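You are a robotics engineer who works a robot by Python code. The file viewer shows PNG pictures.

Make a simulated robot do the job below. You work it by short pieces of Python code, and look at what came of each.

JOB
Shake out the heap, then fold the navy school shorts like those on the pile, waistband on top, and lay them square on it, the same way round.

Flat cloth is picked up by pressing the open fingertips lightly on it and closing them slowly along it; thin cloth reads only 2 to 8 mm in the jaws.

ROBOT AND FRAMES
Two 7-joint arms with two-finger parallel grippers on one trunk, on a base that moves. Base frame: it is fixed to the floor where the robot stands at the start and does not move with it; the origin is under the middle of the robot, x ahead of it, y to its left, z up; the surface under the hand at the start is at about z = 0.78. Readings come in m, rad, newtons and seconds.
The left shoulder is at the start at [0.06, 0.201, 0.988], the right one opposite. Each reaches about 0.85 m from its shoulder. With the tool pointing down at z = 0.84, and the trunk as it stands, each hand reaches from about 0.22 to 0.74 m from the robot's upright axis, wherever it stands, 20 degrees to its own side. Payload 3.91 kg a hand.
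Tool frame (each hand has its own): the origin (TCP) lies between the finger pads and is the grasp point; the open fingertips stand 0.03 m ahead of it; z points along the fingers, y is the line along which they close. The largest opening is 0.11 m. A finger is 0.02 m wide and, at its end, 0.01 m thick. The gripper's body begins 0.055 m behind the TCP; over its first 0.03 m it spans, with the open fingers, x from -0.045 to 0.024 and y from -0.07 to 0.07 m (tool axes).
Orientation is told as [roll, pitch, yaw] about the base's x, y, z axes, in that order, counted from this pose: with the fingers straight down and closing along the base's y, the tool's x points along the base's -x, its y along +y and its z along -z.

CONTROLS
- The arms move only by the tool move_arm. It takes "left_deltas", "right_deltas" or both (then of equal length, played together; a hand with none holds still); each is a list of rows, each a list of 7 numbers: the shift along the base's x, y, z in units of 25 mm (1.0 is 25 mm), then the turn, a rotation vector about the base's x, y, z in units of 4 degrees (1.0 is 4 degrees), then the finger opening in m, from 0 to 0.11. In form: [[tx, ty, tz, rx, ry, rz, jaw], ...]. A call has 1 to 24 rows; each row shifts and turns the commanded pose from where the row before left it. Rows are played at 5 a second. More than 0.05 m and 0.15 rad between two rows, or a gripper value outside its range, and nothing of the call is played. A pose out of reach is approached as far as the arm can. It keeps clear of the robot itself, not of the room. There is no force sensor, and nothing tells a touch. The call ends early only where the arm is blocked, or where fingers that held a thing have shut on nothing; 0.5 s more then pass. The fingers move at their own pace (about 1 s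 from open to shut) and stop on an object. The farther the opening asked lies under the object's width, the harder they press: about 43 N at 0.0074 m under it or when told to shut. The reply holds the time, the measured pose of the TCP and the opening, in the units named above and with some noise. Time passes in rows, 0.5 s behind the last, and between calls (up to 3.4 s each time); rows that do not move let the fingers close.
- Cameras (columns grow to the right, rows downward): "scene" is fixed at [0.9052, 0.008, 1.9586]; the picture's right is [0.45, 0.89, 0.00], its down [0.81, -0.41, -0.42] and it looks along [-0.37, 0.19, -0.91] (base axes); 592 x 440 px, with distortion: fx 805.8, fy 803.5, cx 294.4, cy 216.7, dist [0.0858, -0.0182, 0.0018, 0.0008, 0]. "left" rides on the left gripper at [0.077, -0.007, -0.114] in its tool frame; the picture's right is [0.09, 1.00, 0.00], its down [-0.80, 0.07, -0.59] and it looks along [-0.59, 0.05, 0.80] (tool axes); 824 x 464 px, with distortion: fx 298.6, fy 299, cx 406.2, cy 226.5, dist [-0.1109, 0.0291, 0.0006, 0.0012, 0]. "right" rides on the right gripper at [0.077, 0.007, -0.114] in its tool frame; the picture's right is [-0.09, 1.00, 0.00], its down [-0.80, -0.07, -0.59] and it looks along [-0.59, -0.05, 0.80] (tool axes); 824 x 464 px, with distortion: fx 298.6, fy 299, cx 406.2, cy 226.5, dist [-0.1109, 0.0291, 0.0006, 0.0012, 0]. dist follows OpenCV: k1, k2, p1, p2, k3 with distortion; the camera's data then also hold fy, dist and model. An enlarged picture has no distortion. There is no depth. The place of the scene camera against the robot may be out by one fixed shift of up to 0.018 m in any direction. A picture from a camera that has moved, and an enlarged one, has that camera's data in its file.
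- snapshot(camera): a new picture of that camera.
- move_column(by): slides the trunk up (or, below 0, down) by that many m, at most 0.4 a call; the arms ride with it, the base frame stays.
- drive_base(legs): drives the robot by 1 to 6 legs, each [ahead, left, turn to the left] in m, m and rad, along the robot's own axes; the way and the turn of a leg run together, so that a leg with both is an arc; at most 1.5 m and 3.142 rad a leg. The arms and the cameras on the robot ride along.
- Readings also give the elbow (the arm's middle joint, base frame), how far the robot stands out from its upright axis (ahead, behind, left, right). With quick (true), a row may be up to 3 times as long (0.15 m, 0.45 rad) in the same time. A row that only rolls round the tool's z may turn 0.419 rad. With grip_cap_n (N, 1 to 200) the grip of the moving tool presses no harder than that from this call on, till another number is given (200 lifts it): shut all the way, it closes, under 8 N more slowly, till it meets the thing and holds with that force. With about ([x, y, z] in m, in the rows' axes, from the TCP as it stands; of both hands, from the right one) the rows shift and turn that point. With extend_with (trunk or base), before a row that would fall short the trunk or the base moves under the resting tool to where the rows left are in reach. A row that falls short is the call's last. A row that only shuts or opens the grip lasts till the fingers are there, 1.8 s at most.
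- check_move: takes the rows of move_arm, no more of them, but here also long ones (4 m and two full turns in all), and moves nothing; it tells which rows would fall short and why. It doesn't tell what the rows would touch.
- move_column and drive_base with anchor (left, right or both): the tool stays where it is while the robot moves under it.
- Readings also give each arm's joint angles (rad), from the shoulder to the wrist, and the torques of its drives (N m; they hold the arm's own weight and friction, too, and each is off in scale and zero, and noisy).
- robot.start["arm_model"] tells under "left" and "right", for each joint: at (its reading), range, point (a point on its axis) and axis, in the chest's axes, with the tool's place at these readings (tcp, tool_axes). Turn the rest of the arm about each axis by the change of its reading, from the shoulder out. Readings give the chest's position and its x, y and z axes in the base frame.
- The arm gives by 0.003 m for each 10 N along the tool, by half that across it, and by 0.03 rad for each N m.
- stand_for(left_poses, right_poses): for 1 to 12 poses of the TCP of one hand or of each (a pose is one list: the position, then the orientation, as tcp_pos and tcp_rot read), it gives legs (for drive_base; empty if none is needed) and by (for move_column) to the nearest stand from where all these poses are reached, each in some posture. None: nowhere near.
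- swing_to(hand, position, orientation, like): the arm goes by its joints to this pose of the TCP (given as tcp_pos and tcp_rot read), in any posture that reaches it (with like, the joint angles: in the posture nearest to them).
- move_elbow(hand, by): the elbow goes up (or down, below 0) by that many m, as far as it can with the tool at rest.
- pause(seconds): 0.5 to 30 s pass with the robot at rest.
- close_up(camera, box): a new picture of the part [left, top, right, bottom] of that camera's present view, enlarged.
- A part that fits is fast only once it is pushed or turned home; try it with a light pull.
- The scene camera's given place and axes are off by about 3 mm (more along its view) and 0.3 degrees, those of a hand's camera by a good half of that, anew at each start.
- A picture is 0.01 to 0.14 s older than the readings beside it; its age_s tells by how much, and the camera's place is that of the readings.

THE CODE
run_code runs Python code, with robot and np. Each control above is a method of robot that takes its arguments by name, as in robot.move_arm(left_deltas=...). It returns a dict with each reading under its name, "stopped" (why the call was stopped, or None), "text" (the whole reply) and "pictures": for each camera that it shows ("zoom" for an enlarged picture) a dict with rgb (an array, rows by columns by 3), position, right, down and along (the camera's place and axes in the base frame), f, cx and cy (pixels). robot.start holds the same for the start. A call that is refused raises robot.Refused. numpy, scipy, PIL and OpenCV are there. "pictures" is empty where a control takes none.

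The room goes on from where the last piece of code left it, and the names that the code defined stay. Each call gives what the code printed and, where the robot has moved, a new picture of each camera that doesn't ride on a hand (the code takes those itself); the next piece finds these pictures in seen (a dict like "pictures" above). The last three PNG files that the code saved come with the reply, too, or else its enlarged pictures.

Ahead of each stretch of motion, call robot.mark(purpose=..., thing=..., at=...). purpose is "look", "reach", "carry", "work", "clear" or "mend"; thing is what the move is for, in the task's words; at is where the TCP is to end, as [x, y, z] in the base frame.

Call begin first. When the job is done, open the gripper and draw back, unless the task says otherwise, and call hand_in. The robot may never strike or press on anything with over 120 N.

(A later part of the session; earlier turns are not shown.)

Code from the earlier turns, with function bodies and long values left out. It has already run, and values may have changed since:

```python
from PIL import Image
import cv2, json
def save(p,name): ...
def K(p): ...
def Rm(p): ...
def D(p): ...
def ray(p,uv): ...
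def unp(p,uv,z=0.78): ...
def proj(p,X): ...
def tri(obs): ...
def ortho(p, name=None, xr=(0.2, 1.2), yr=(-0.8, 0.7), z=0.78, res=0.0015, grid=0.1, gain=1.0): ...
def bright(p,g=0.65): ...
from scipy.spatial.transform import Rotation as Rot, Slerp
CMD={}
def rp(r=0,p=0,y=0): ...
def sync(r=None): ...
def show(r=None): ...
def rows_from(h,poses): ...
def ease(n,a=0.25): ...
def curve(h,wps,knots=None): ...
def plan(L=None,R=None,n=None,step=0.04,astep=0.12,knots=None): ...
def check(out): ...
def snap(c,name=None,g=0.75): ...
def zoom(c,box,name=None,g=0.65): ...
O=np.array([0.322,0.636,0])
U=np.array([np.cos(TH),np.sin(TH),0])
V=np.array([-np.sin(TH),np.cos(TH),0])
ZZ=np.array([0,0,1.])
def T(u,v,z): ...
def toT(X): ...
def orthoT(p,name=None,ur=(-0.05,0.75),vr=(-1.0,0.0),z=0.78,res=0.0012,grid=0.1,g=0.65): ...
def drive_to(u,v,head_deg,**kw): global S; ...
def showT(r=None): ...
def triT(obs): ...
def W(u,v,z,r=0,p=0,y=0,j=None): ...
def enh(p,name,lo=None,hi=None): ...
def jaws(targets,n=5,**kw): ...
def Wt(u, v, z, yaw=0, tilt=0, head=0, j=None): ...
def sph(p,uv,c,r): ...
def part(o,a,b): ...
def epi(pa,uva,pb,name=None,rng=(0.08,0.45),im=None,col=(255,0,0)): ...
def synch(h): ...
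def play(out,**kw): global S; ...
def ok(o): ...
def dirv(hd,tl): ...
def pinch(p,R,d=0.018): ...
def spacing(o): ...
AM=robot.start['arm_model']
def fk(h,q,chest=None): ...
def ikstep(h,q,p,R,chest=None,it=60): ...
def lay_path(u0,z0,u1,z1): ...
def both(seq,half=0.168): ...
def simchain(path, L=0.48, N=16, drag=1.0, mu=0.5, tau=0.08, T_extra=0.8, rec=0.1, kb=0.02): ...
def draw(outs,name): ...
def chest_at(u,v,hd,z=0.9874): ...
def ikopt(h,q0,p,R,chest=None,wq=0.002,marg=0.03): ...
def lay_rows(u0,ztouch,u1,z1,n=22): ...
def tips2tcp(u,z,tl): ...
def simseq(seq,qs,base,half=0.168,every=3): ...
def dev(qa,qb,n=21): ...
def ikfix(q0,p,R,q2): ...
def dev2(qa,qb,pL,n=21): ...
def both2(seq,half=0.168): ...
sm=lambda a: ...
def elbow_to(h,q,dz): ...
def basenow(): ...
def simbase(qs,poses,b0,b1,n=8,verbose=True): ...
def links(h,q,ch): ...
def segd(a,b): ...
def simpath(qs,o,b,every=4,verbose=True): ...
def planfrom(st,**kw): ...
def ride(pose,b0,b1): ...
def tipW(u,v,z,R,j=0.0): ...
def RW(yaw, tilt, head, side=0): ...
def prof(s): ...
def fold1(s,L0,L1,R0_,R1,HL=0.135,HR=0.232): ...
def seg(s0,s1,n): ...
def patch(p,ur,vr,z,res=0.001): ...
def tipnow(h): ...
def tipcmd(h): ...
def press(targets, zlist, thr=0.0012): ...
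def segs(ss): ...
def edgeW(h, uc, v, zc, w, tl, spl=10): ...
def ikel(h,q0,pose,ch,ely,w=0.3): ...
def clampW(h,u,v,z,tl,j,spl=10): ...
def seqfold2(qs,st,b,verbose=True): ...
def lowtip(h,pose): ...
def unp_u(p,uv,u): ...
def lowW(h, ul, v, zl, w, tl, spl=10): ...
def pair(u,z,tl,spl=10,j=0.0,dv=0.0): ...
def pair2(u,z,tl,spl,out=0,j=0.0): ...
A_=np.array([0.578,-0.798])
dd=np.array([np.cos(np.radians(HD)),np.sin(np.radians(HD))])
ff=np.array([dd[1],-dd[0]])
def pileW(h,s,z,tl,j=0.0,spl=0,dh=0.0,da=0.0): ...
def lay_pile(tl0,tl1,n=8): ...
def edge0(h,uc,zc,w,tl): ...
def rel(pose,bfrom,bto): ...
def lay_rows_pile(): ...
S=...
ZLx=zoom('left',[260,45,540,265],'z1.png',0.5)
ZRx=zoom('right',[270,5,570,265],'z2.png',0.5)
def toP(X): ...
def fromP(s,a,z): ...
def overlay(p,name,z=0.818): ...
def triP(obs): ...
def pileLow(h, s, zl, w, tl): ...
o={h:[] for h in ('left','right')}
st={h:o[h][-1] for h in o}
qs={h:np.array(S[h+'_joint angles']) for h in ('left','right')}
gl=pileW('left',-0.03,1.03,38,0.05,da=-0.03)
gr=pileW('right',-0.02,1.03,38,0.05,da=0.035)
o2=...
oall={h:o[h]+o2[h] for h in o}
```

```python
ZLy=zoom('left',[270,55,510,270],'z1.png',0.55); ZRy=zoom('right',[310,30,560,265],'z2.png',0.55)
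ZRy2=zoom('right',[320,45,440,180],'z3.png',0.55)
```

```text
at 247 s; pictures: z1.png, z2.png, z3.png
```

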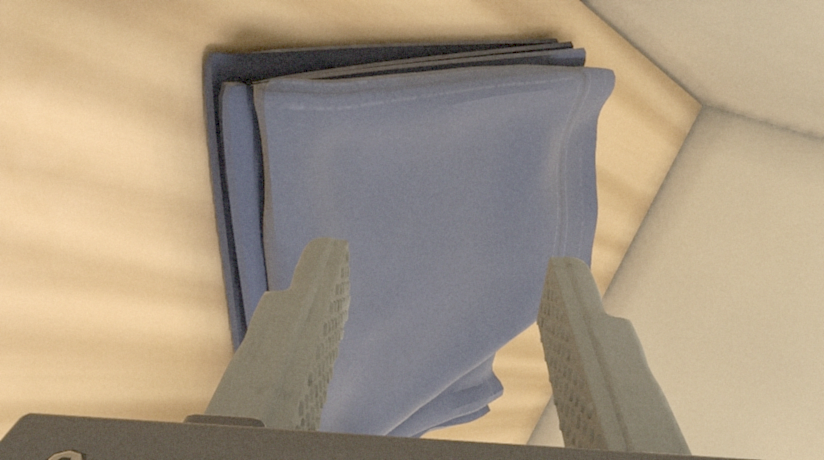

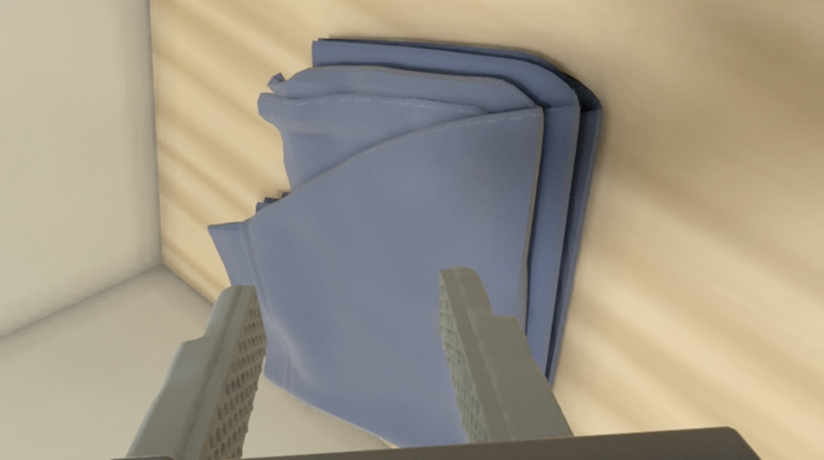

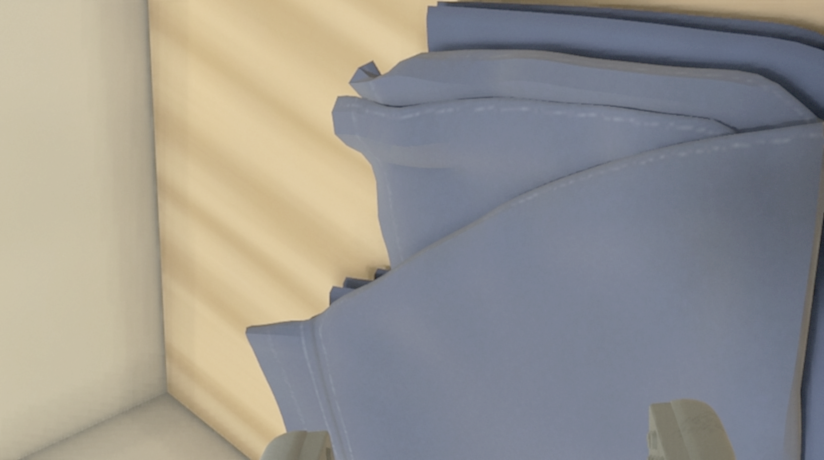

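```python
print('upper hem corner',triP([(ZLy,(502,392)),(ZRy,(260,100))]))
print('lower hem corner',triP([(ZLy,(490,408)),(ZRy,(268,84))]))
print('waist centre',triP([(ZLy,(612,73)),(ZLx,(662,83)),(ZRx,(266,426))]))
print('waist outer',triP([(ZRy,(209,228)),(ZLx,(622,378)),(ZRx,(177,268))]))
def orthoP(p,name,z,res=0.0006):
    ss=np.arange(0.36,-0.06,-res); aa=np.arange(-0.06,0.36,res); Aa,Ss=np.meshgrid(aa,ss)
    q=A_+Ss.reshape(-1,1)*dd+Aa.reshape(-1,1)*ff; X=O+q[:,:1]*U+q[:,1:]*V+z*ZZ
    uv=proj(p,X).astype(np.float32); im=cv2.remap(bright(p,0.55),uv[:,0].reshape(Ss.shape),uv[:,1].reshape(Ss.shape),cv2.INTER_CUBIC)
    poly=[(0,0),(0.266,-0.002),(0.262,0.19),(0.226,0.192),(0.192,0.211),(0.191,0.29),(0.176,0.308),(0.013,0.29),(-0.005,0.278)]
    cv2.polylines(im,[np.array([((a+0.06)/res,(0.36-s)/res) for s,a in poly],np.int32)],True,(255,0,0),1)
    Image.fromarray(im).save(name)
orthoP(ZLy,'o1.png',0.838); orthoP(ZRy,'o2.png',0.838)
# height map by plane sweep between the two hand views
def sweep(pa,pb,s,a,r=0.02):
    best=[]
    ss,aa=np.meshgrid(np.arange(s-r,s+r,0.001),np.arange(a-r,a+r,0.001)); q=A_+ss.reshape(-1,1)*dd+aa.reshape(-1,1)*ff
    for z in np.arange(0.81,0.89,0.002):
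        X=O+q[:,:1]*U+q[:,1:]*V+z*ZZ; v=[]
        for p in (pa,pb):
            uv=proj(p,X).astype(np.float32); g=cv2.remap(np.asarray(p['rgb']).astype(np.float32).mean(2),uv[:,0].reshape(ss.shape),uv[:,1].reshape(ss.shape),cv2.INTER_LINEAR); v.append(g-g.mean())
        best.append(((v[0]*v[1]).sum()/np.sqrt((v[0]**2).sum()*(v[1]**2).sum()+1e-9),z))
    return np.round(max(best),3)
for s,a in ((0.2,0.22),(0.15,0.25),(0.25,0.02),(0.25,0.06)): print(s,a,sweep(ZLy,ZRy,s,a))
```

```text
upper hem corner (array([0.2109, 0.2767, 0.8427]), [[-0.2, -0.0], [-0.2, 0.1]])
lower hem corner (array([0.1961, 0.2876, 0.8455]), [[0.5, 0.1], [0.7, -0.1]])
waist centre (array([0.2825, 0.0107, 0.8381]), [[7.7, 3.4], [-1.6, 3.0], [6.5, 2.2]])
waist outer (array([0.2662, 0.185 , 0.8728]), [[-0.7, -1.0], [-0.0, 0.2], [0.8, 1.5]])
0.2 0.22 [0.859 0.846]
0.15 0.25 [0.48  0.884]
0.25 0.02 [0.491 0.838]
0.25 0.06 [0.482 0.81 ]
at 247 s; pictures: o1.png, o2.png
```

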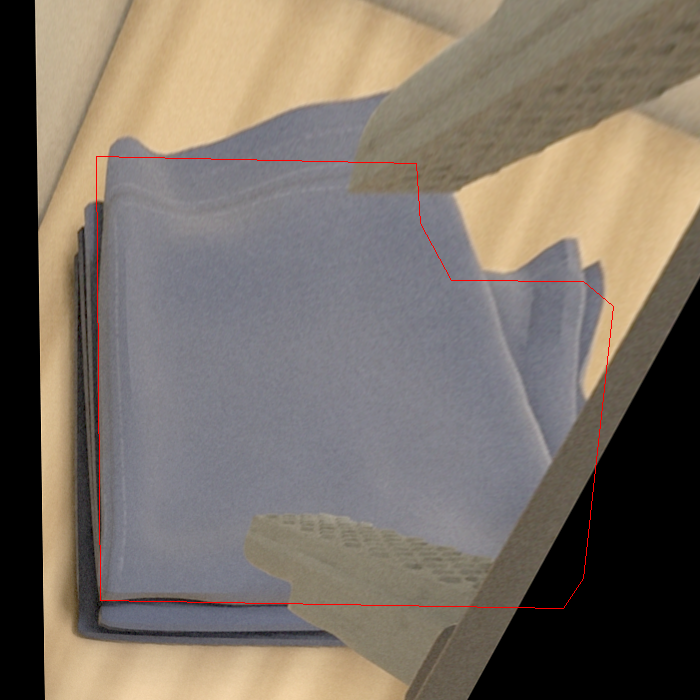

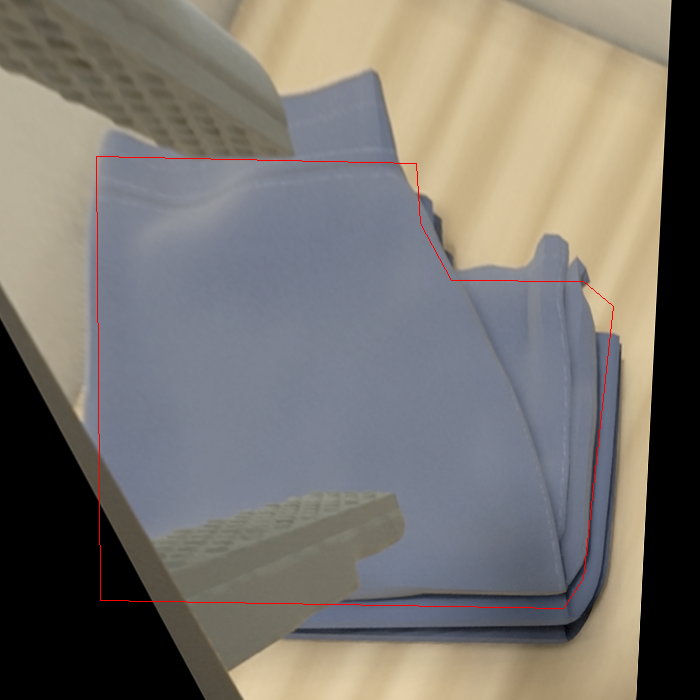

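```python
def patW(s,a,zlow,tl=42,hd=-58,w=0.05):
    # zlow: height of the lowest edge of the lower fingertip
    R=RW(hd-90,tl,hd); up=R.apply([0,1.0,0]); return (fromP(s,a,zlow)+up*(w/2+0.009)+R.apply([0,0,0.03]),R,w)
gr=Wt(0.17,-1.07,1.0,3,28,3,0.08)
o=plan(L=[pileW('left',0.06,1.0,40,0.05,da=0.01),patW(0.238,0.155,0.905)],R=[Wt(0.22,-0.98,1.04,12,28,-35,0.07),gr],knots=[0,0.45,1],step=0.03,astep=0.12); print(len(o['left']))
qs={h:np.array(S[h+'_joint angles']) for h in ('left','right')}; q2=simpath(qs,o,basenow(),every=99)
dn=[patW(0.241,0.156,0.885),patW(0.247,0.157,0.865),patW(0.253,0.158,0.848),patW(0.257,0.159,0.835),patW(0.259,0.16,0.827),patW(0.26,0.16,0.8245)]
simpath(q2,{'left':dn},basenow(),every=99)
robot.mark(purpose='work',thing='pat the waistband flat',at=list(map(float,dn[-1][0])))
if ok({'left':o['left']+dn,'right':o['right']+[o['right'][-1]]*len(dn)}): play(o)
showT()
PLz=snap('left','l1.png',0.6); PRz=snap('right')
uv=proj(PRz,fromP(0.2,0.18,0.84))[0]; print(uv)
BOX=[uv[0]-110,max(0,uv[1]-75),uv[0]+150,max(0,uv[1]-75)+150]
ZRz=zoom('right',BOX,'z1.png',0.55)
```

```text
20
0 [('left', [1.03, 0.93, 1.2, 1.41, -0.9, 0.85, -2.09]), ('right', [-0.45, 1.24, 0.84, 1.38, -1.57, 1.7, 0.61])]
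19 [('left', [0.17, 1.33, 0.7, 0.94, -1.28, 0.55, -1.32]), ('right', [0.79, 0.89, 1.19, 2.14, -1.58, 0.85, 0.68])]
max err 0.0002 arm gap (np.float64(0.15), 0, (1, 1)) left elbow v max -0.42 right elbow v min -1.236
0 [('left', [0.17, 1.37, 0.69, 0.92, -1.3, 0.52, -1.32])]
5 [('left', [0.14, 1.54, 0.69, 0.74, -1.29, 0.48, -1.4])]
max err 0.0001 arm gap (np.float64(0.219), 5, (1, 3)) left elbow v max -0.7 right elbow v min -1.236
every row is in reach
OFF/STOPPED stopped in row 20 (right hand): the arm was blocked; the commanded pose is now the measured one t: 251.8
left_tcp_pos: [1.0261, -0.333, 0.9529]
left_tcp_rot: [0.73, -0.003, -2.423]
left_opening: 0.0502
left_joint angles: [0.192, 1.311, 0.723, 0.974, -1.299, 0.559, -1.325]
left_joint torques: [-6.89, -18.5, 5.21, -3.91, -0.11, -0.55, -0.02]
left_elbow: [0.768, 0.015, 1.198]
right_tcp_pos: [0.6701, -0.3824, 1.0036]
right_tcp_rot: [-0.019, -0.48, 0.253]
right_opening: 0.0787
right_joint angles: [0.777, 0.862, 1.197, 2.159, -1.567, 0.855, 0.679]
right_joint torques: [7.28, -19.57, 4.85, -4.6, -0.45, -0.44, 0.05]
right_elbow: [0.359, -0.612, 1.283]
left joints allow a turn about the tool's z 
left uvz [ 0.5289 -1.0747  0.9529] cmd [ 0.5289 -1.0747  0.9529] rpy [  41.8   -0.2 -148.6] open 0.0502 elbow [ 0.33 -0.69  1.2 ] q [0.192, 1.311, 0.723, 0.974, -1.299, 0.559, -1.325]
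right uvz [ 0.1697 -1.0628  1.0036] cmd [ 0.1697 -1.0628  1.0036] rpy [ -1.1 -27.5   4.7] open 0.0787 elbow [-0.18 -1.24  1.28] q [0.777, 0.862, 1.197, 2.159, -1.567, 0.855, 0.679]
t 251.8 stopped stopped in row 20 (right hand): the arm was blocked; the commanded pose is now the measured one base uv [-0.14  -0.726] -32.5 chest z 1.1376 out [0.8, 0.29, 0.38, 0.52]
[410.93991843 218.32885808]
at 252 s; pictures: scene, l1.png, z1.png
```

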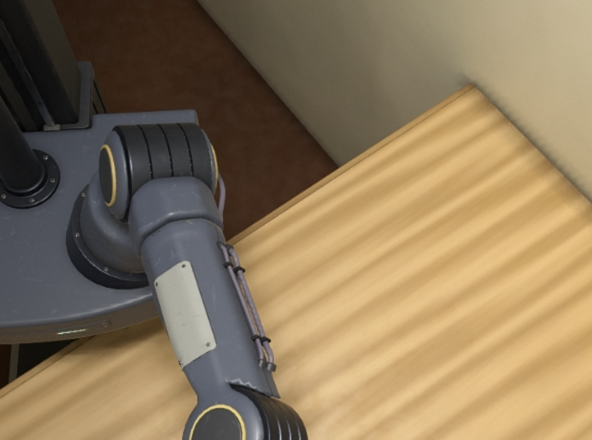

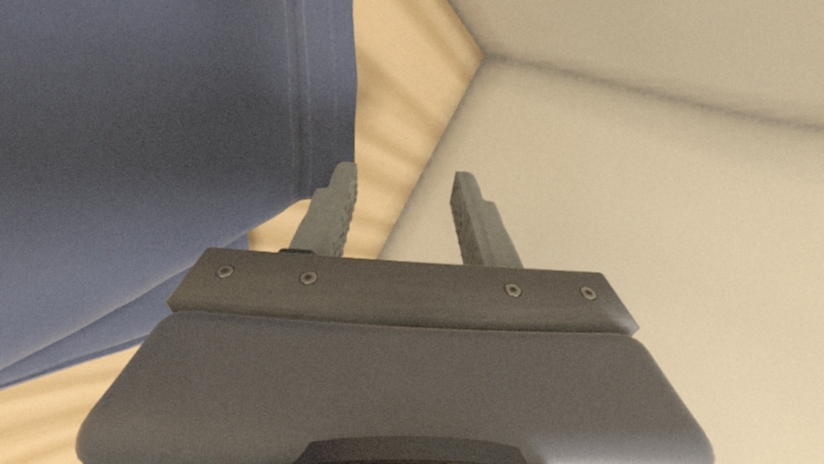

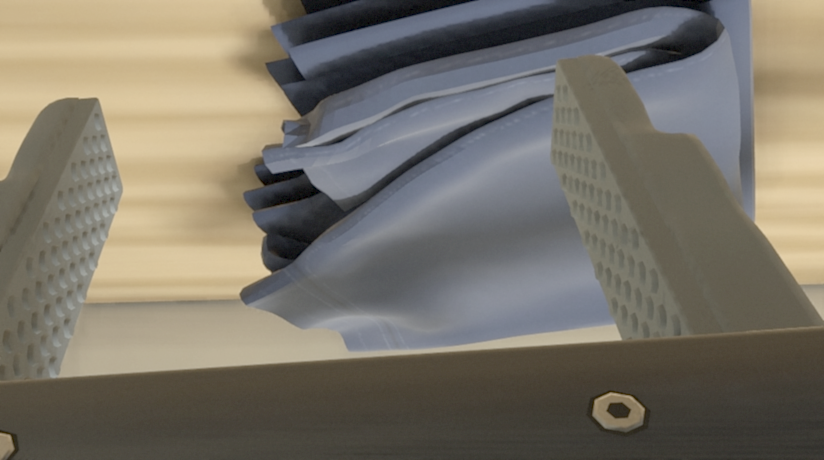

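```python
print(S['text'] if 'text' in S else S.keys())
showT()
import inspect
print(dn)
```

```text
t: 251.8
left_tcp_pos: [1.0261, -0.333, 0.9529]
left_tcp_rot: [0.73, -0.003, -2.423]
left_opening: 0.0502
left_joint angles: [0.192, 1.311, 0.723, 0.974, -1.299, 0.559, -1.325]
left_joint torques: [-6.89, -18.5, 5.21, -3.91, -0.11, -0.55, -0.02]
left_elbow: [0.768, 0.015, 1.198]
right_tcp_pos: [0.6701, -0.3824, 1.0036]
right_tcp_rot: [-0.019, -0.48, 0.253]
right_opening: 0.0787
right_joint angles: [0.777, 0.862, 1.197, 2.159, -1.567, 0.855, 0.679]
right_joint torques: [7.28, -19.57, 4.85, -4.6, -0.45, -0.44, 0.05]
right_elbow: [0.359, -0.612, 1.283]
left joints allow a turn about the tool's z of: [1.571, -5.585]
right joints allow a turn about the tool's z of: [2.269, -3.665]
trunk travel left (down, up): [-0.582, 0.008]
robot x, y, heading: [0.3076, -0.1032, -0.396]
stands out: [0.8, 0.29, 0.38, 0.52]
chest position: [0.3093, -0.1019, 1.1376]
chest axes: [[0.9234, -0.3838, -0.0017], [0.3838, 0.9234, -0.0056], [0.0037, 0.0045, 1.0]]
stopped in row 20 (right hand): the arm was blocked; the commanded pose is now the measured one
left uvz [ 0.5289 -1.0747  0.9529] cmd [ 0.5289 -1.0747  0.9529] rpy [  41.8   -0.2 -148.6] open 0.0502 elbow [ 0.33 -0.69  1.2 ] q [0.192, 1.311, 0.723, 0.974, -1.299, 0.559, -1.325]
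right uvz [ 0.1697 -1.0628  1.0036] cmd [ 0.1697 -1.0628  1.0036] rpy [ -1.1 -27.5   4.7] open 0.0787 elbow [-0.18 -1.24  1.28] q [0.777, 0.862, 1.197, 2.159, -1.567, 0.855, 0.679]
t 251.8 stopped stopped in row 20 (right hand): the arm was blocked; the commanded pose is now the measured one base uv [-0.14  -0.726] -32.5 chest z 1.1376 out [0.8, 0.29, 0.38, 0.52]
[(array([ 1.0272713 , -0.34290693,  0.93004479]), Rotation.from_matrix(array([[-7.45476000e-01,  4.95330156e-01, -4.45997276e-01],
                            [-6.66532470e-01, -5.53996632e-01,  4.98820808e-01],
                            [ 5.55111512e-17,  6.69130606e-01,  7.43144825e-01]])), 0.05), (array([ 1.02962237, -0.34851696,  0.91004479]), Rotation.from_matrix(array([[-7.45476000e-01,  4.95330156e-01, -4.45997276e-01],
                            [-6.66532470e-01, -5.53996632e-01,  4.98820808e-01],
                            [ 5.55111512e-17,  6.69130606e-01,  7.43144825e-01]])), 0.05), (array([ 1.03197343, -0.354127  ,  0.89304479]), Rotation.from_matrix(array([[-7.45476000e-01,  4.95330156e-01, -4.45997276e-01],
                            [-6.66532470e-01, -5.53996632e-01,  4.98820808e-01],
                            [ 5.55111512e-17,  6.69130606e-01,  7.43144825e-01]])), 0.05), (array([ 1.03325874, -0.35804465,  0.88004479]), Rotation.from_matrix(array([[-7.45476000e-01,  4.95330156e-01, -4.45997276e-01],
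                            [-6.66532470e-01, -5.53996632e-01,  4.98820808e-01],
                            [ 5.55111512e-17,  6.69130606e-01,  7.43144825e-01]])), 0.05), (array([ 1.0334783 , -0.36026991,  0.87204479]), Rotation.from_matrix(array([[-7.45476000e-01,  4.95330156e-01, -4.45997276e-01],
                            [-6.66532470e-01, -5.53996632e-01,  4.98820808e-01],
                            [ 5.55111512e-17,  6.69130606e-01,  7.43144825e-01]])), 0.05), (array([ 1.03401118, -0.3611161 ,  0.86954479]), Rotation.from_matrix(array([[-7.45476000e-01,  4.95330156e-01, -4.45997276e-01],
                            [-6.66532470e-01, -5.53996632e-01,  4.98820808e-01],
                            [ 5.55111512e-17,  6.69130606e-01,  7.43144825e-01]])), 0.05)]
at 252 s; pictures: none, as the robot has not moved
```

```python
b=basenow(); ch=chest_at(*b)
qs={h:np.array(S[h+'_joint angles']) for h in ('left','right')}
Rk=links('right',qs['right'],ch)
for l in Rk: print([toT(x).round(3) for x in l[:2]])
R0=CMD['right'][1]
for tgt in [(0.2,-0.95,1.04),(0.25,-1.0,1.02),(0.2,-0.98,1.0),(0.12,-0.95,1.0)]:
    o=plan(R=[(T(*tgt),R0,None)])
    print(tgt,len(o['right']))
    q2=simpath(qs,o,b,verbose=False)
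    print(toT(links('right',q2['right'],ch)[0][1]).round(3))
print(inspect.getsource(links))
```

```text
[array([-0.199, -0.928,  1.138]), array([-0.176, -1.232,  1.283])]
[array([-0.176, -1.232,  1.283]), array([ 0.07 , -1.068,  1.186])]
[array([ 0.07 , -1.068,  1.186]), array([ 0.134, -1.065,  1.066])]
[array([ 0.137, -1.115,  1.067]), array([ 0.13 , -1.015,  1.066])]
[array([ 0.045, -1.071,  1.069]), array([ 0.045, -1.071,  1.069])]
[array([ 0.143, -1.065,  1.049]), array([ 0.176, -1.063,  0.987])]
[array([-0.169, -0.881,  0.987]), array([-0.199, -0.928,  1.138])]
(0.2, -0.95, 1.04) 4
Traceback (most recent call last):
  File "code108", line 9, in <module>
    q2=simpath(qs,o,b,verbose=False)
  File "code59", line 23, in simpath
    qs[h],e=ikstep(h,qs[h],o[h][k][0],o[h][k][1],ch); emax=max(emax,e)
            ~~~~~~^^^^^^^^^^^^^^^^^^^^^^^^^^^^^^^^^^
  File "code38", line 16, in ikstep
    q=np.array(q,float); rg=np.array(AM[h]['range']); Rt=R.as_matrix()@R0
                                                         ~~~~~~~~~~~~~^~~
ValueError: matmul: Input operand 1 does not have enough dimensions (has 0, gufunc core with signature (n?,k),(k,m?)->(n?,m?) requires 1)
at 252 s; pictures: none, as the robot has not moved
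```

```python
R0=np.diag([-1.,1,-1])
Rr=CMD['right'][1]
for tgt in [(0.2,-0.95,1.04),(0.25,-1.0,1.02),(0.2,-0.98,1.0),(0.12,-0.95,1.0),(0.25,-0.95,1.0)]:
    o=plan(R=[(T(*tgt),Rr,None)])
    print(tgt,len(o['right']))
    q2=simpath(qs,o,b,verbose=False)
    print(toT(links('right',q2['right'],ch)[0][1]).round(3))
# elbow circle
sh=toT(Rk[0][0]); el=toT(Rk[0][1]); wr=toT(Rk[1][1])
ax=(wr-sh)/np.linalg.norm(wr-sh)
for a in (-30,-20,-10,0,10,20,30,40):
    print(a,(sh+Rot.from_rotvec(ax*np.radians(a)).apply(el-sh)).round(3))
```

```text
(0.2, -0.95, 1.04) 4
max err 0.0 arm gap (np.float64(0.163), 3, (1, 2)) left elbow v max -0.686 right elbow v min -1.228
[-0.075 -1.195  1.304]
(0.25, -1.0, 1.02) 4
max err 0.0 arm gap (np.float64(0.138), 3, (1, 2)) left elbow v max -0.686 right elbow v min -1.23
[-0.069 -1.208  1.274]
(0.2, -0.98, 1.0) 3
max err 0.0 arm gap (np.float64(0.181), 2, (1, 2)) left elbow v max -0.686 right elbow v min -1.229
[-0.084 -1.213  1.278]
(0.12, -0.95, 1.0) 4
max err 0.0001 arm gap (np.float64(0.178), 3, (6, 3)) left elbow v max -0.686 right elbow v min -1.229
[-0.108 -1.209  1.301]
(0.25, -0.95, 1.0) 5
max err 0.0 arm gap (np.float64(0.126), 4, (1, 2)) left elbow v max -0.686 right elbow v min -1.23
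[-0.03  -1.191  1.266]
-30 [-0.149 -1.141  1.395]
-20 [-0.162 -1.176  1.364]
-10 [-0.171 -1.207  1.326]
0 [-0.176 -1.232  1.283]
10 [-0.177 -1.25   1.237]
20 [-0.174 -1.261  1.188]
30 [-0.167 -1.264  1.139]
40 [-0.156 -1.26   1.091]
at 252 s; pictures: none, as the robot has not moved
```

```python
robot.mark(purpose='mend',thing='right elbow off the wall',at=list(map(float,S['right_tcp_pos'])))
r=robot.move_elbow(hand='right',by=0.08); S=r; sync(r)
print(r['text']); showT()
z=zoom('right',BOX,'side1.png')
p=snap('left','l1.png')
```

```text
t: 253.4
left_tcp_pos: [1.0268, -0.3336, 0.9523]
left_tcp_rot: [0.73, 0.0, -2.421]
left_opening: 0.0502
left_joint angles: [0.204, 1.309, 0.726, 0.981, -1.297, 0.553, -1.332]
left_joint torques: [-8.08, -17.29, 5.66, -3.79, -0.06, -0.55, -0.05]
left_elbow: [0.769, 0.018, 1.198]
right_tcp_pos: [0.6695, -0.3857, 1.0036]
right_tcp_rot: [-0.017, -0.48, 0.253]
right_opening: 0.0787
right_joint angles: [0.71, 0.775, 1.098, 2.159, -1.52, 0.761, 0.684]
right_joint torques: [-5.59, -14.62, 6.49, -3.68, -0.37, -0.36, -0.01]
right_elbow: [0.362, -0.595, 1.312]
right hand out of reach, approached as far as the arm can: row 1
trunk travel left (down, up): [-0.582, 0.008]
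robot x, y, heading: [0.3078, -0.1035, -0.394]
stands out: [0.8, 0.29, 0.37, 0.51]
chest position: [0.3078, -0.1085, 1.138]
chest axes: [[0.9236, -0.3833, -0.0023], [0.3833, 0.9236, 0.0002], [0.0021, -0.0011, 1.0]]
stopped (right hand): the arm was blocked; the commanded pose is now the measured one
left uvz [ 0.5295 -1.0754  0.9523] cmd [ 0.5295 -1.0754  0.9523] rpy [  41.8    0.  -148.5] open 0.0502 elbow [ 0.34 -0.69  1.2 ] q [0.204, 1.309, 0.726, 0.981, -1.297, 0.553, -1.332]
right uvz [ 0.1685 -1.0659  1.0036] cmd [ 0.1685 -1.0659  1.0036] rpy [ -1.  -27.5   4.7] open 0.0787 elbow [-0.17 -1.22  1.31] q [0.71, 0.775, 1.098, 2.159, -1.52, 0.761, 0.684]
t 253.4 stopped stopped (right hand): the arm was blocked; the commanded pose is now the measured one base uv [-0.14  -0.726] -32.4 chest z 1.138 out [0.8, 0.29, 0.37, 0.51]
at 253 s; pictures: scene, side1.png, l1.png
```

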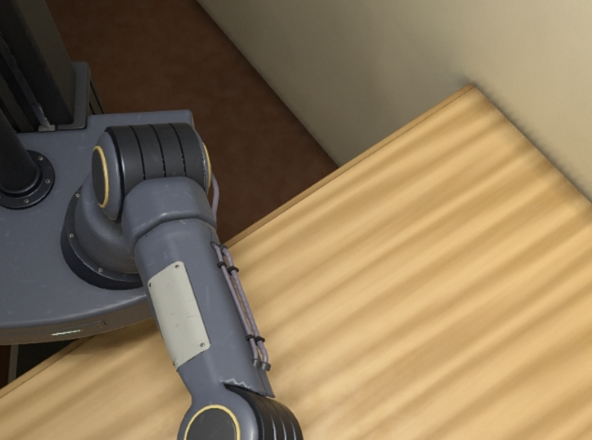

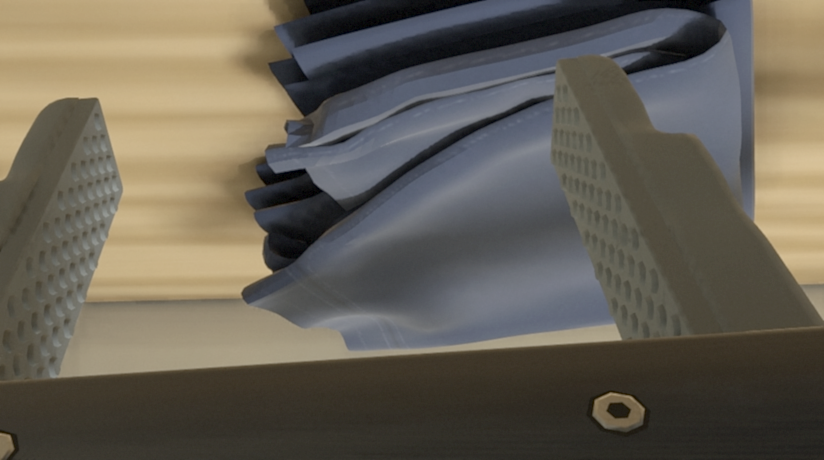

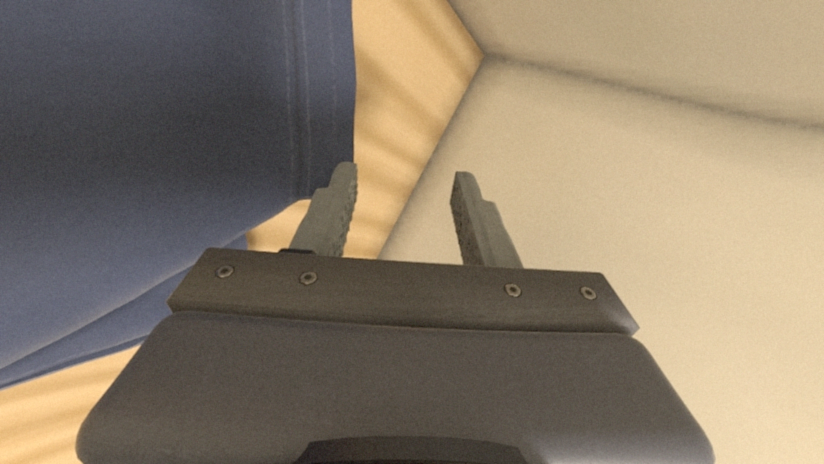

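```python
p=snap('right','r1.png')
from PIL import Image
im=Image.open('side1.png').rotate(180); im.save('side1r.png')
im=Image.open('r1.png').rotate(180); im.save('r1r.png')
print(BOX)
```

```text
[np.float64(300.93991842896196), np.float64(143.32885808275284), np.float64(560.939918428962), np.float64(293.32885808275284)]
at 253 s; pictures: r1.png, side1r.png, r1r.png
```

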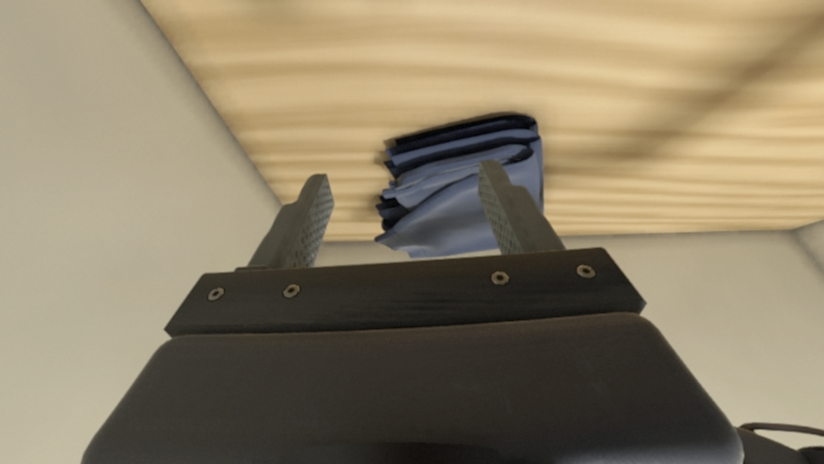

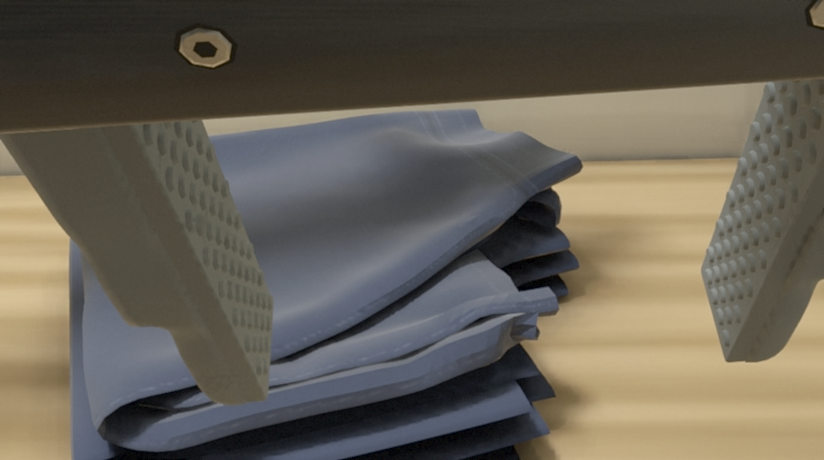

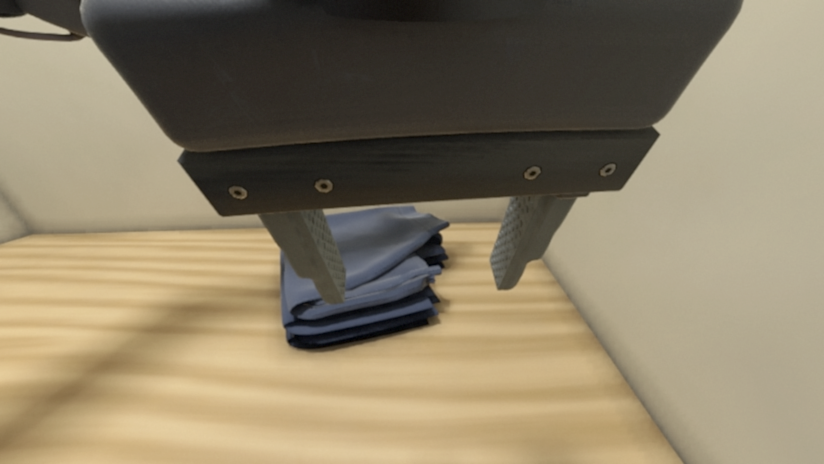

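```python
dn=dn[:4]+[patW(0.259,0.16,0.830),patW(0.26,0.16,0.8275)]
o={'left':dn}
print(ok(o))
q2=simpath({h:np.array(S[h+'_joint angles']) for h in ('left','right')},o,basenow(),verbose=False)
robot.mark(purpose='work',thing='pat the waistband of the folded shorts flat',at=list(map(float,dn[-1][0])))
print(play(o)); showT()
z=zoom('right',BOX,'side2.png'); Image.open('side2.png').rotate(180).save('side2.png')
p=snap('left','l2.png')
```

```text
every row is in reach
True
max err 0.0002 arm gap (np.float64(0.218), 5, (1, 3)) left elbow v max -0.698 right elbow v min -1.216
True
left uvz [ 0.5326 -1.1047  0.8774] cmd [ 0.5319 -1.1038  0.8725] rpy [ 4.20e+01  1.00e-01 -1.48e+02] open 0.0496 elbow [ 0.33 -0.73  1.14] q [0.143, 1.515, 0.691, 0.763, -1.292, 0.485, -1.396]
right uvz [ 0.1682 -1.0663  1.0035] cmd [ 0.1685 -1.0659  1.0036] rpy [ -1.  -27.5   4.6] open 0.0787 elbow [-0.17 -1.22  1.31] q [0.712, 0.778, 1.098, 2.157, -1.52, 0.761, 0.684]
t 254.8 stopped None base uv [-0.14  -0.726] -32.5 chest z 1.1382 out [0.82, 0.29, 0.33, 0.51]
at 255 s; pictures: scene, side2.png, l2.png
```

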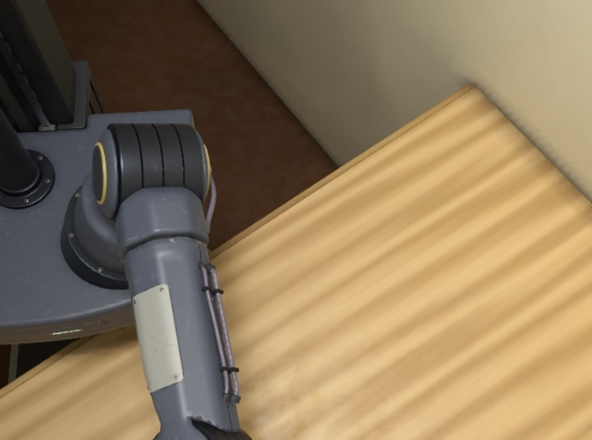

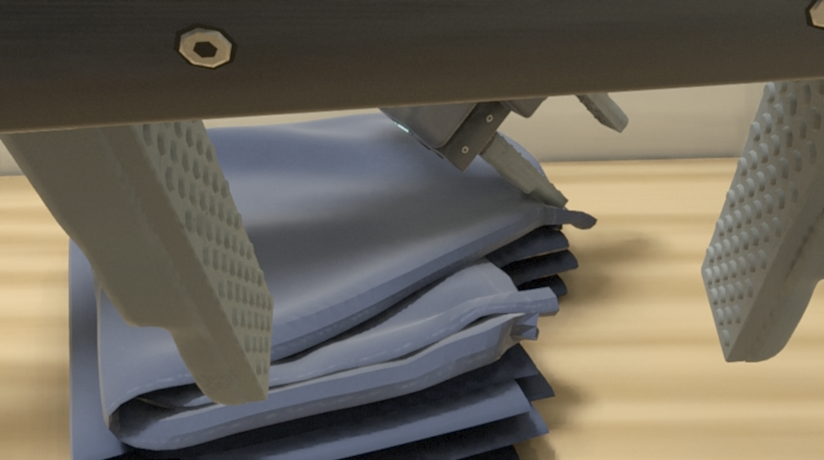

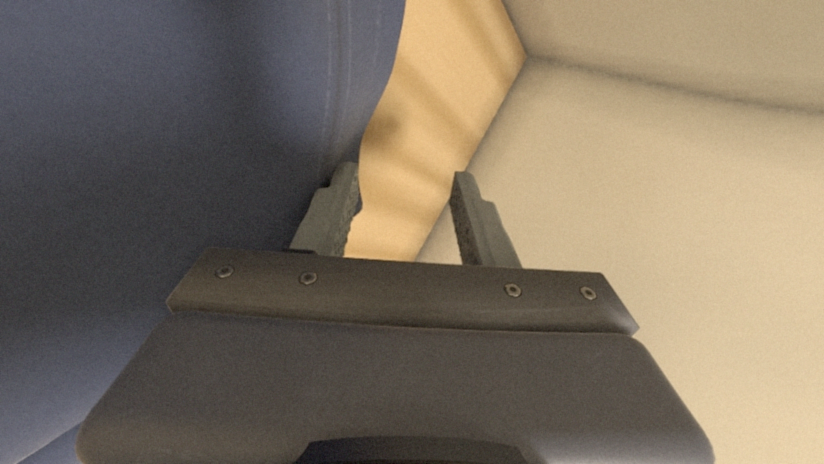

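```python
w=[patW(0.256,0.16,0.85),patW(0.243,0.157,0.895),pileW('left',0.0,1.03,38,0.08)]
o=plan(L=w,step=0.035)
print(len(o['left']),ok(o))
q2=simpath({h:np.array(S[h+'_joint angles']) for h in ('left','right')},o,basenow(),verbose=True)
for e in o['left']: print(toT(e[0]).round(3),round(e[2],3))
```

```text
every row is in reach
17 True
0 [('left', [0.14, 1.51, 0.69, 0.76, -1.29, 0.49, -1.39])]
4 [('left', [0.19, 1.31, 0.71, 0.96, -1.27, 0.56, -1.34])]
8 [('left', [0.37, 1.11, 0.82, 1.19, -1.18, 0.63, -1.48])]
12 [('left', [0.69, 0.95, 1.0, 1.39, -1.02, 0.71, -1.74])]
16 [('left', [0.95, 0.9, 1.14, 1.45, -0.91, 0.79, -1.98])]
max err 0.0 arm gap (np.float64(0.22), 0, (1, 3)) left elbow v max -0.439 right elbow v min -1.217
[ 0.531 -1.102  0.882] 0.05
[ 0.53  -1.1    0.896] 0.05
[ 0.529 -1.095  0.916] 0.05
[ 0.528 -1.088  0.938] 0.05
[ 0.527 -1.076  0.955] 0.052
[ 0.527 -1.062  0.97 ] 0.055
[ 0.526 -1.045  0.985] 0.058
[ 0.526 -1.025  0.999] 0.06
[ 0.527 -1.003  1.011] 0.063
[ 0.527 -0.978  1.023] 0.066
[ 0.529 -0.95   1.033] 0.068
[ 0.53  -0.92   1.041] 0.071
[ 0.532 -0.886  1.047] 0.074
[ 0.533 -0.855  1.051] 0.076
[ 0.535 -0.829  1.053] 0.078
[ 0.536 -0.809  1.054] 0.079
[ 0.537 -0.795  1.054] 0.08
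at 255 s; pictures: scene
```

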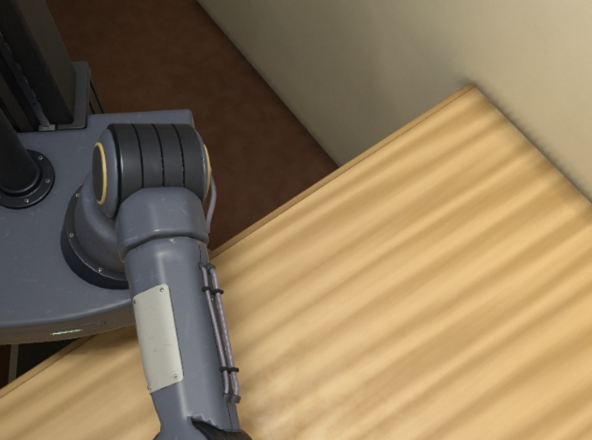

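```python
robot.mark(purpose='clear',thing='folded shorts on the pile',at=list(map(float,o['left'][-1][0])))
print(play(o)); showT()
z=zoom('right',BOX,'side3.png'); Image.open('side3.png').rotate(180).save('side3.png')
p=snap('left','l3.png')
```

```text
True
left uvz [ 0.5373 -0.7919  1.0538] cmd [ 0.5368 -0.795   1.0536] rpy [  38.1   -0.3 -157.5] open 0.0794 elbow [ 0.29 -0.44  1.26] q [0.974, 0.902, 1.168, 1.457, -0.922, 0.805, -1.988]
right uvz [ 0.1689 -1.0655  1.0037] cmd [ 0.1685 -1.0659  1.0036] rpy [ -1.  -27.5   4.6] open 0.0787 elbow [-0.17 -1.22  1.31] q [0.712, 0.778, 1.098, 2.155, -1.52, 0.761, 0.682]
t 259.1 stopped None base uv [-0.14  -0.726] -32.4 chest z 1.1381 out [0.66, 0.29, 0.56, 0.51]
at 259 s; pictures: scene, side3.png, l3.png
```

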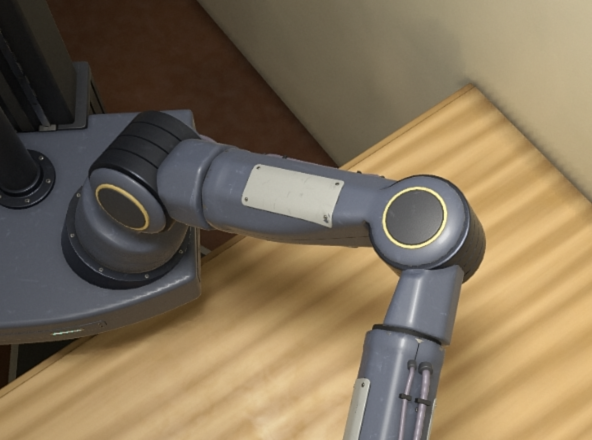

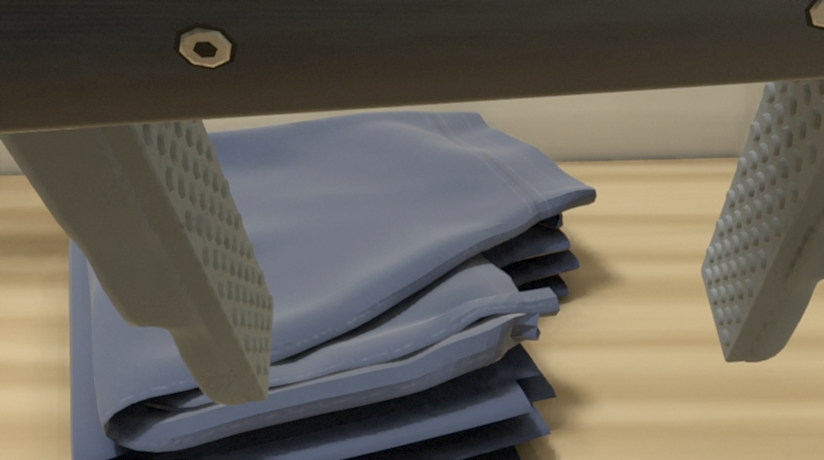

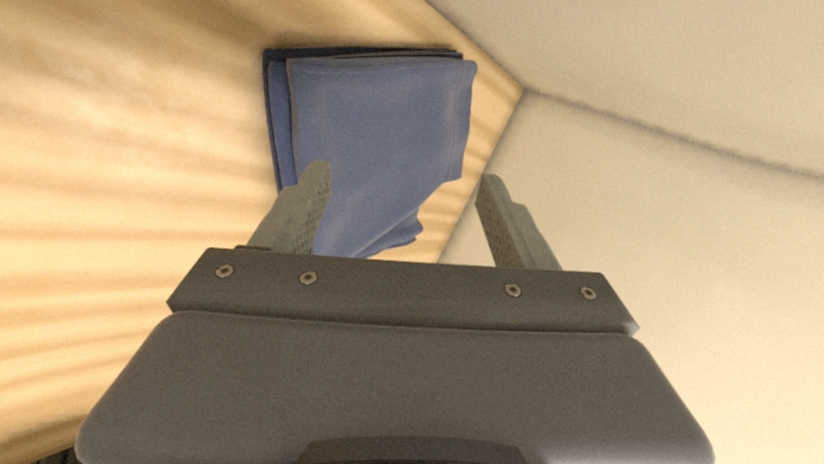

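```python
zl=zoom('left',[230,20,530,280],'zl.png')
orthoP(zl,'ortho_top.png',0.842)
orthoP(zl,'ortho_pile.png',0.818)
```

```text
at 259 s; pictures: zl.png, ortho_top.png, ortho_pile.png
```

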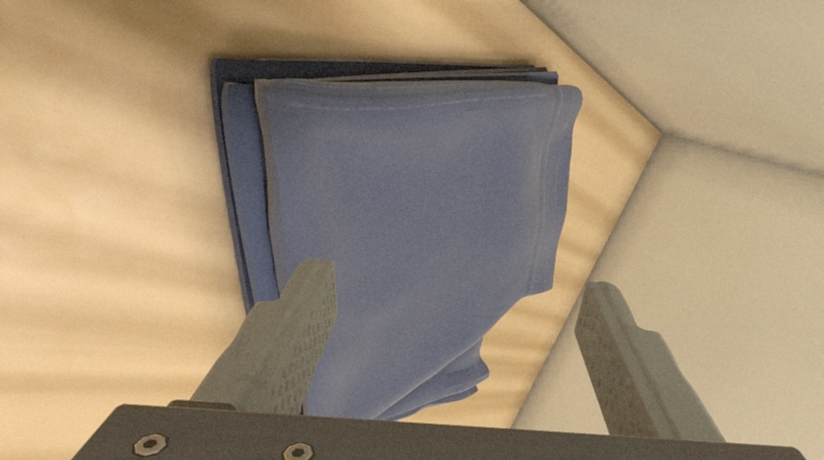

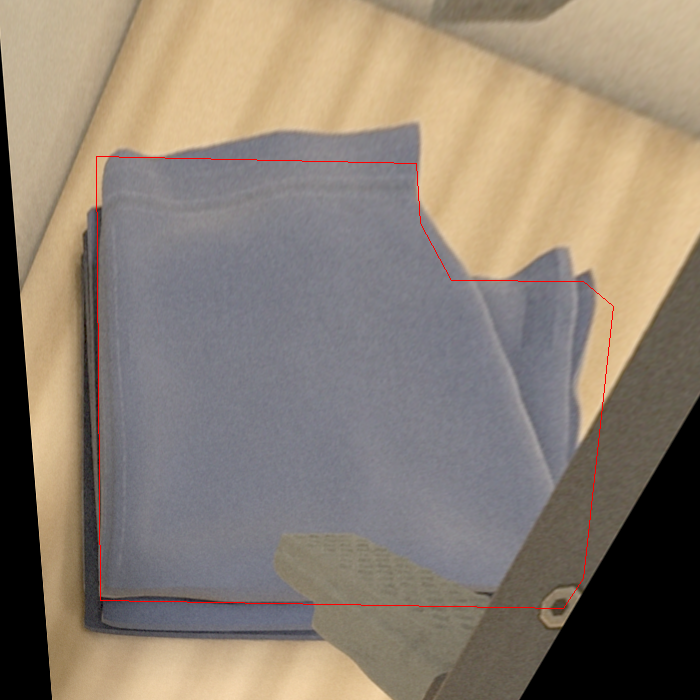

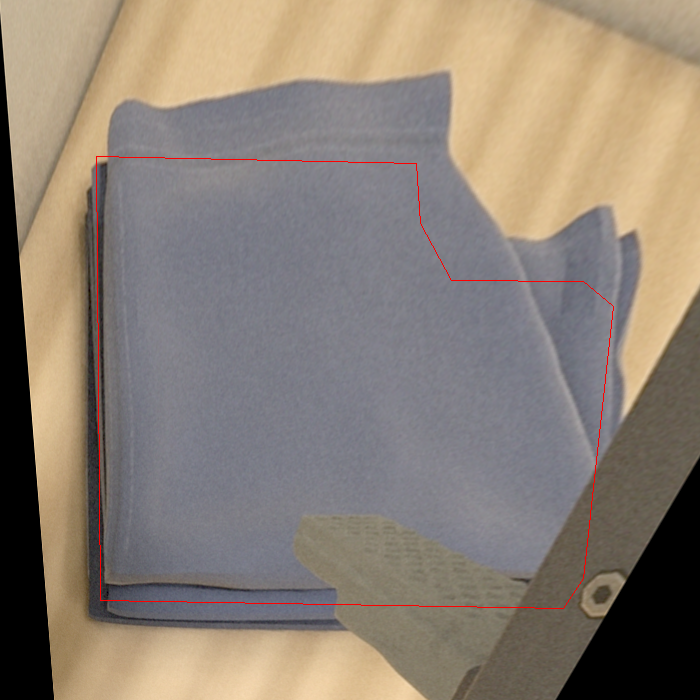

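```python
print(triP([(zl,(552,290)),(z,(228,268))]))
print(S['text'])
# rough gravity model: point masses on the links, to compare with the measured torques
print({k:(v if k in('axis','point') else '') for k,v in AM['right'].items()})
```

```text
(array([0.2777, 0.1874, 0.8492]), [[-0.6, -0.1], [-0.7, 0.9]])
t: 259.1
left_tcp_pos: [0.9863, -0.0529, 1.0538]
left_tcp_rot: [0.665, -0.005, -2.578]
left_opening: 0.0794
left_joint angles: [0.974, 0.902, 1.168, 1.457, -0.922, 0.805, -1.988]
left_joint torques: [-5.41, -14.51, 6.78, -2.88, 0.25, -0.46, -0.03]
left_elbow: [0.682, 0.256, 1.26]
right_tcp_pos: [0.6698, -0.3852, 1.0037]
right_tcp_rot: [-0.017, -0.48, 0.251]
right_opening: 0.0787
right_joint angles: [0.712, 0.778, 1.098, 2.155, -1.52, 0.761, 0.682]
right_joint torques: [-6.19, -14.86, 6.09, -3.39, -0.46, -0.42, 0.05]
right_elbow: [0.362, -0.595, 1.311]
left joints allow a turn about the tool's z of: [1.047, -6.109]
trunk travel left (down, up): [-0.582, 0.008]
robot x, y, heading: [0.3077, -0.1033, -0.394]
stands out: [0.66, 0.29, 0.56, 0.51]
chest position: [0.3076, -0.1073, 1.1381]
chest axes: [[0.9236, -0.3835, -0.002], [0.3835, 0.9236, -0.0005], [0.002, -0.0003, 1.0]]
{'at': '', 'range': '', 'point': [[0.0588, -0.1466, -0.1509], [0.0586, -0.2019, 0.0002], [0.0975, -0.2137, 0.0931], [0.1882, -0.2415, 0.3099], [0.2681, -0.1841, 0.2927], [0.4379, -0.0623, 0.2562], [0.438, -0.0624, 0.1862]], 'axis': [[0.0013, 0.3433, -0.9392], [-0.4695, 0.8295, 0.3026], [0.3834, -0.1172, 0.9161], [-0.5075, 0.802, 0.315], [0.8005, 0.5741, -0.1721], [-0.583, 0.8125, -0.0012], [0.0013, -0.0005, -1.0]], 'slides': '', 'tcp': '', 'tool_axes': ''}
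at 259 s; pictures: none, as the robot has not moved
```

Request:
hand_in()

```text
Handed in.
```

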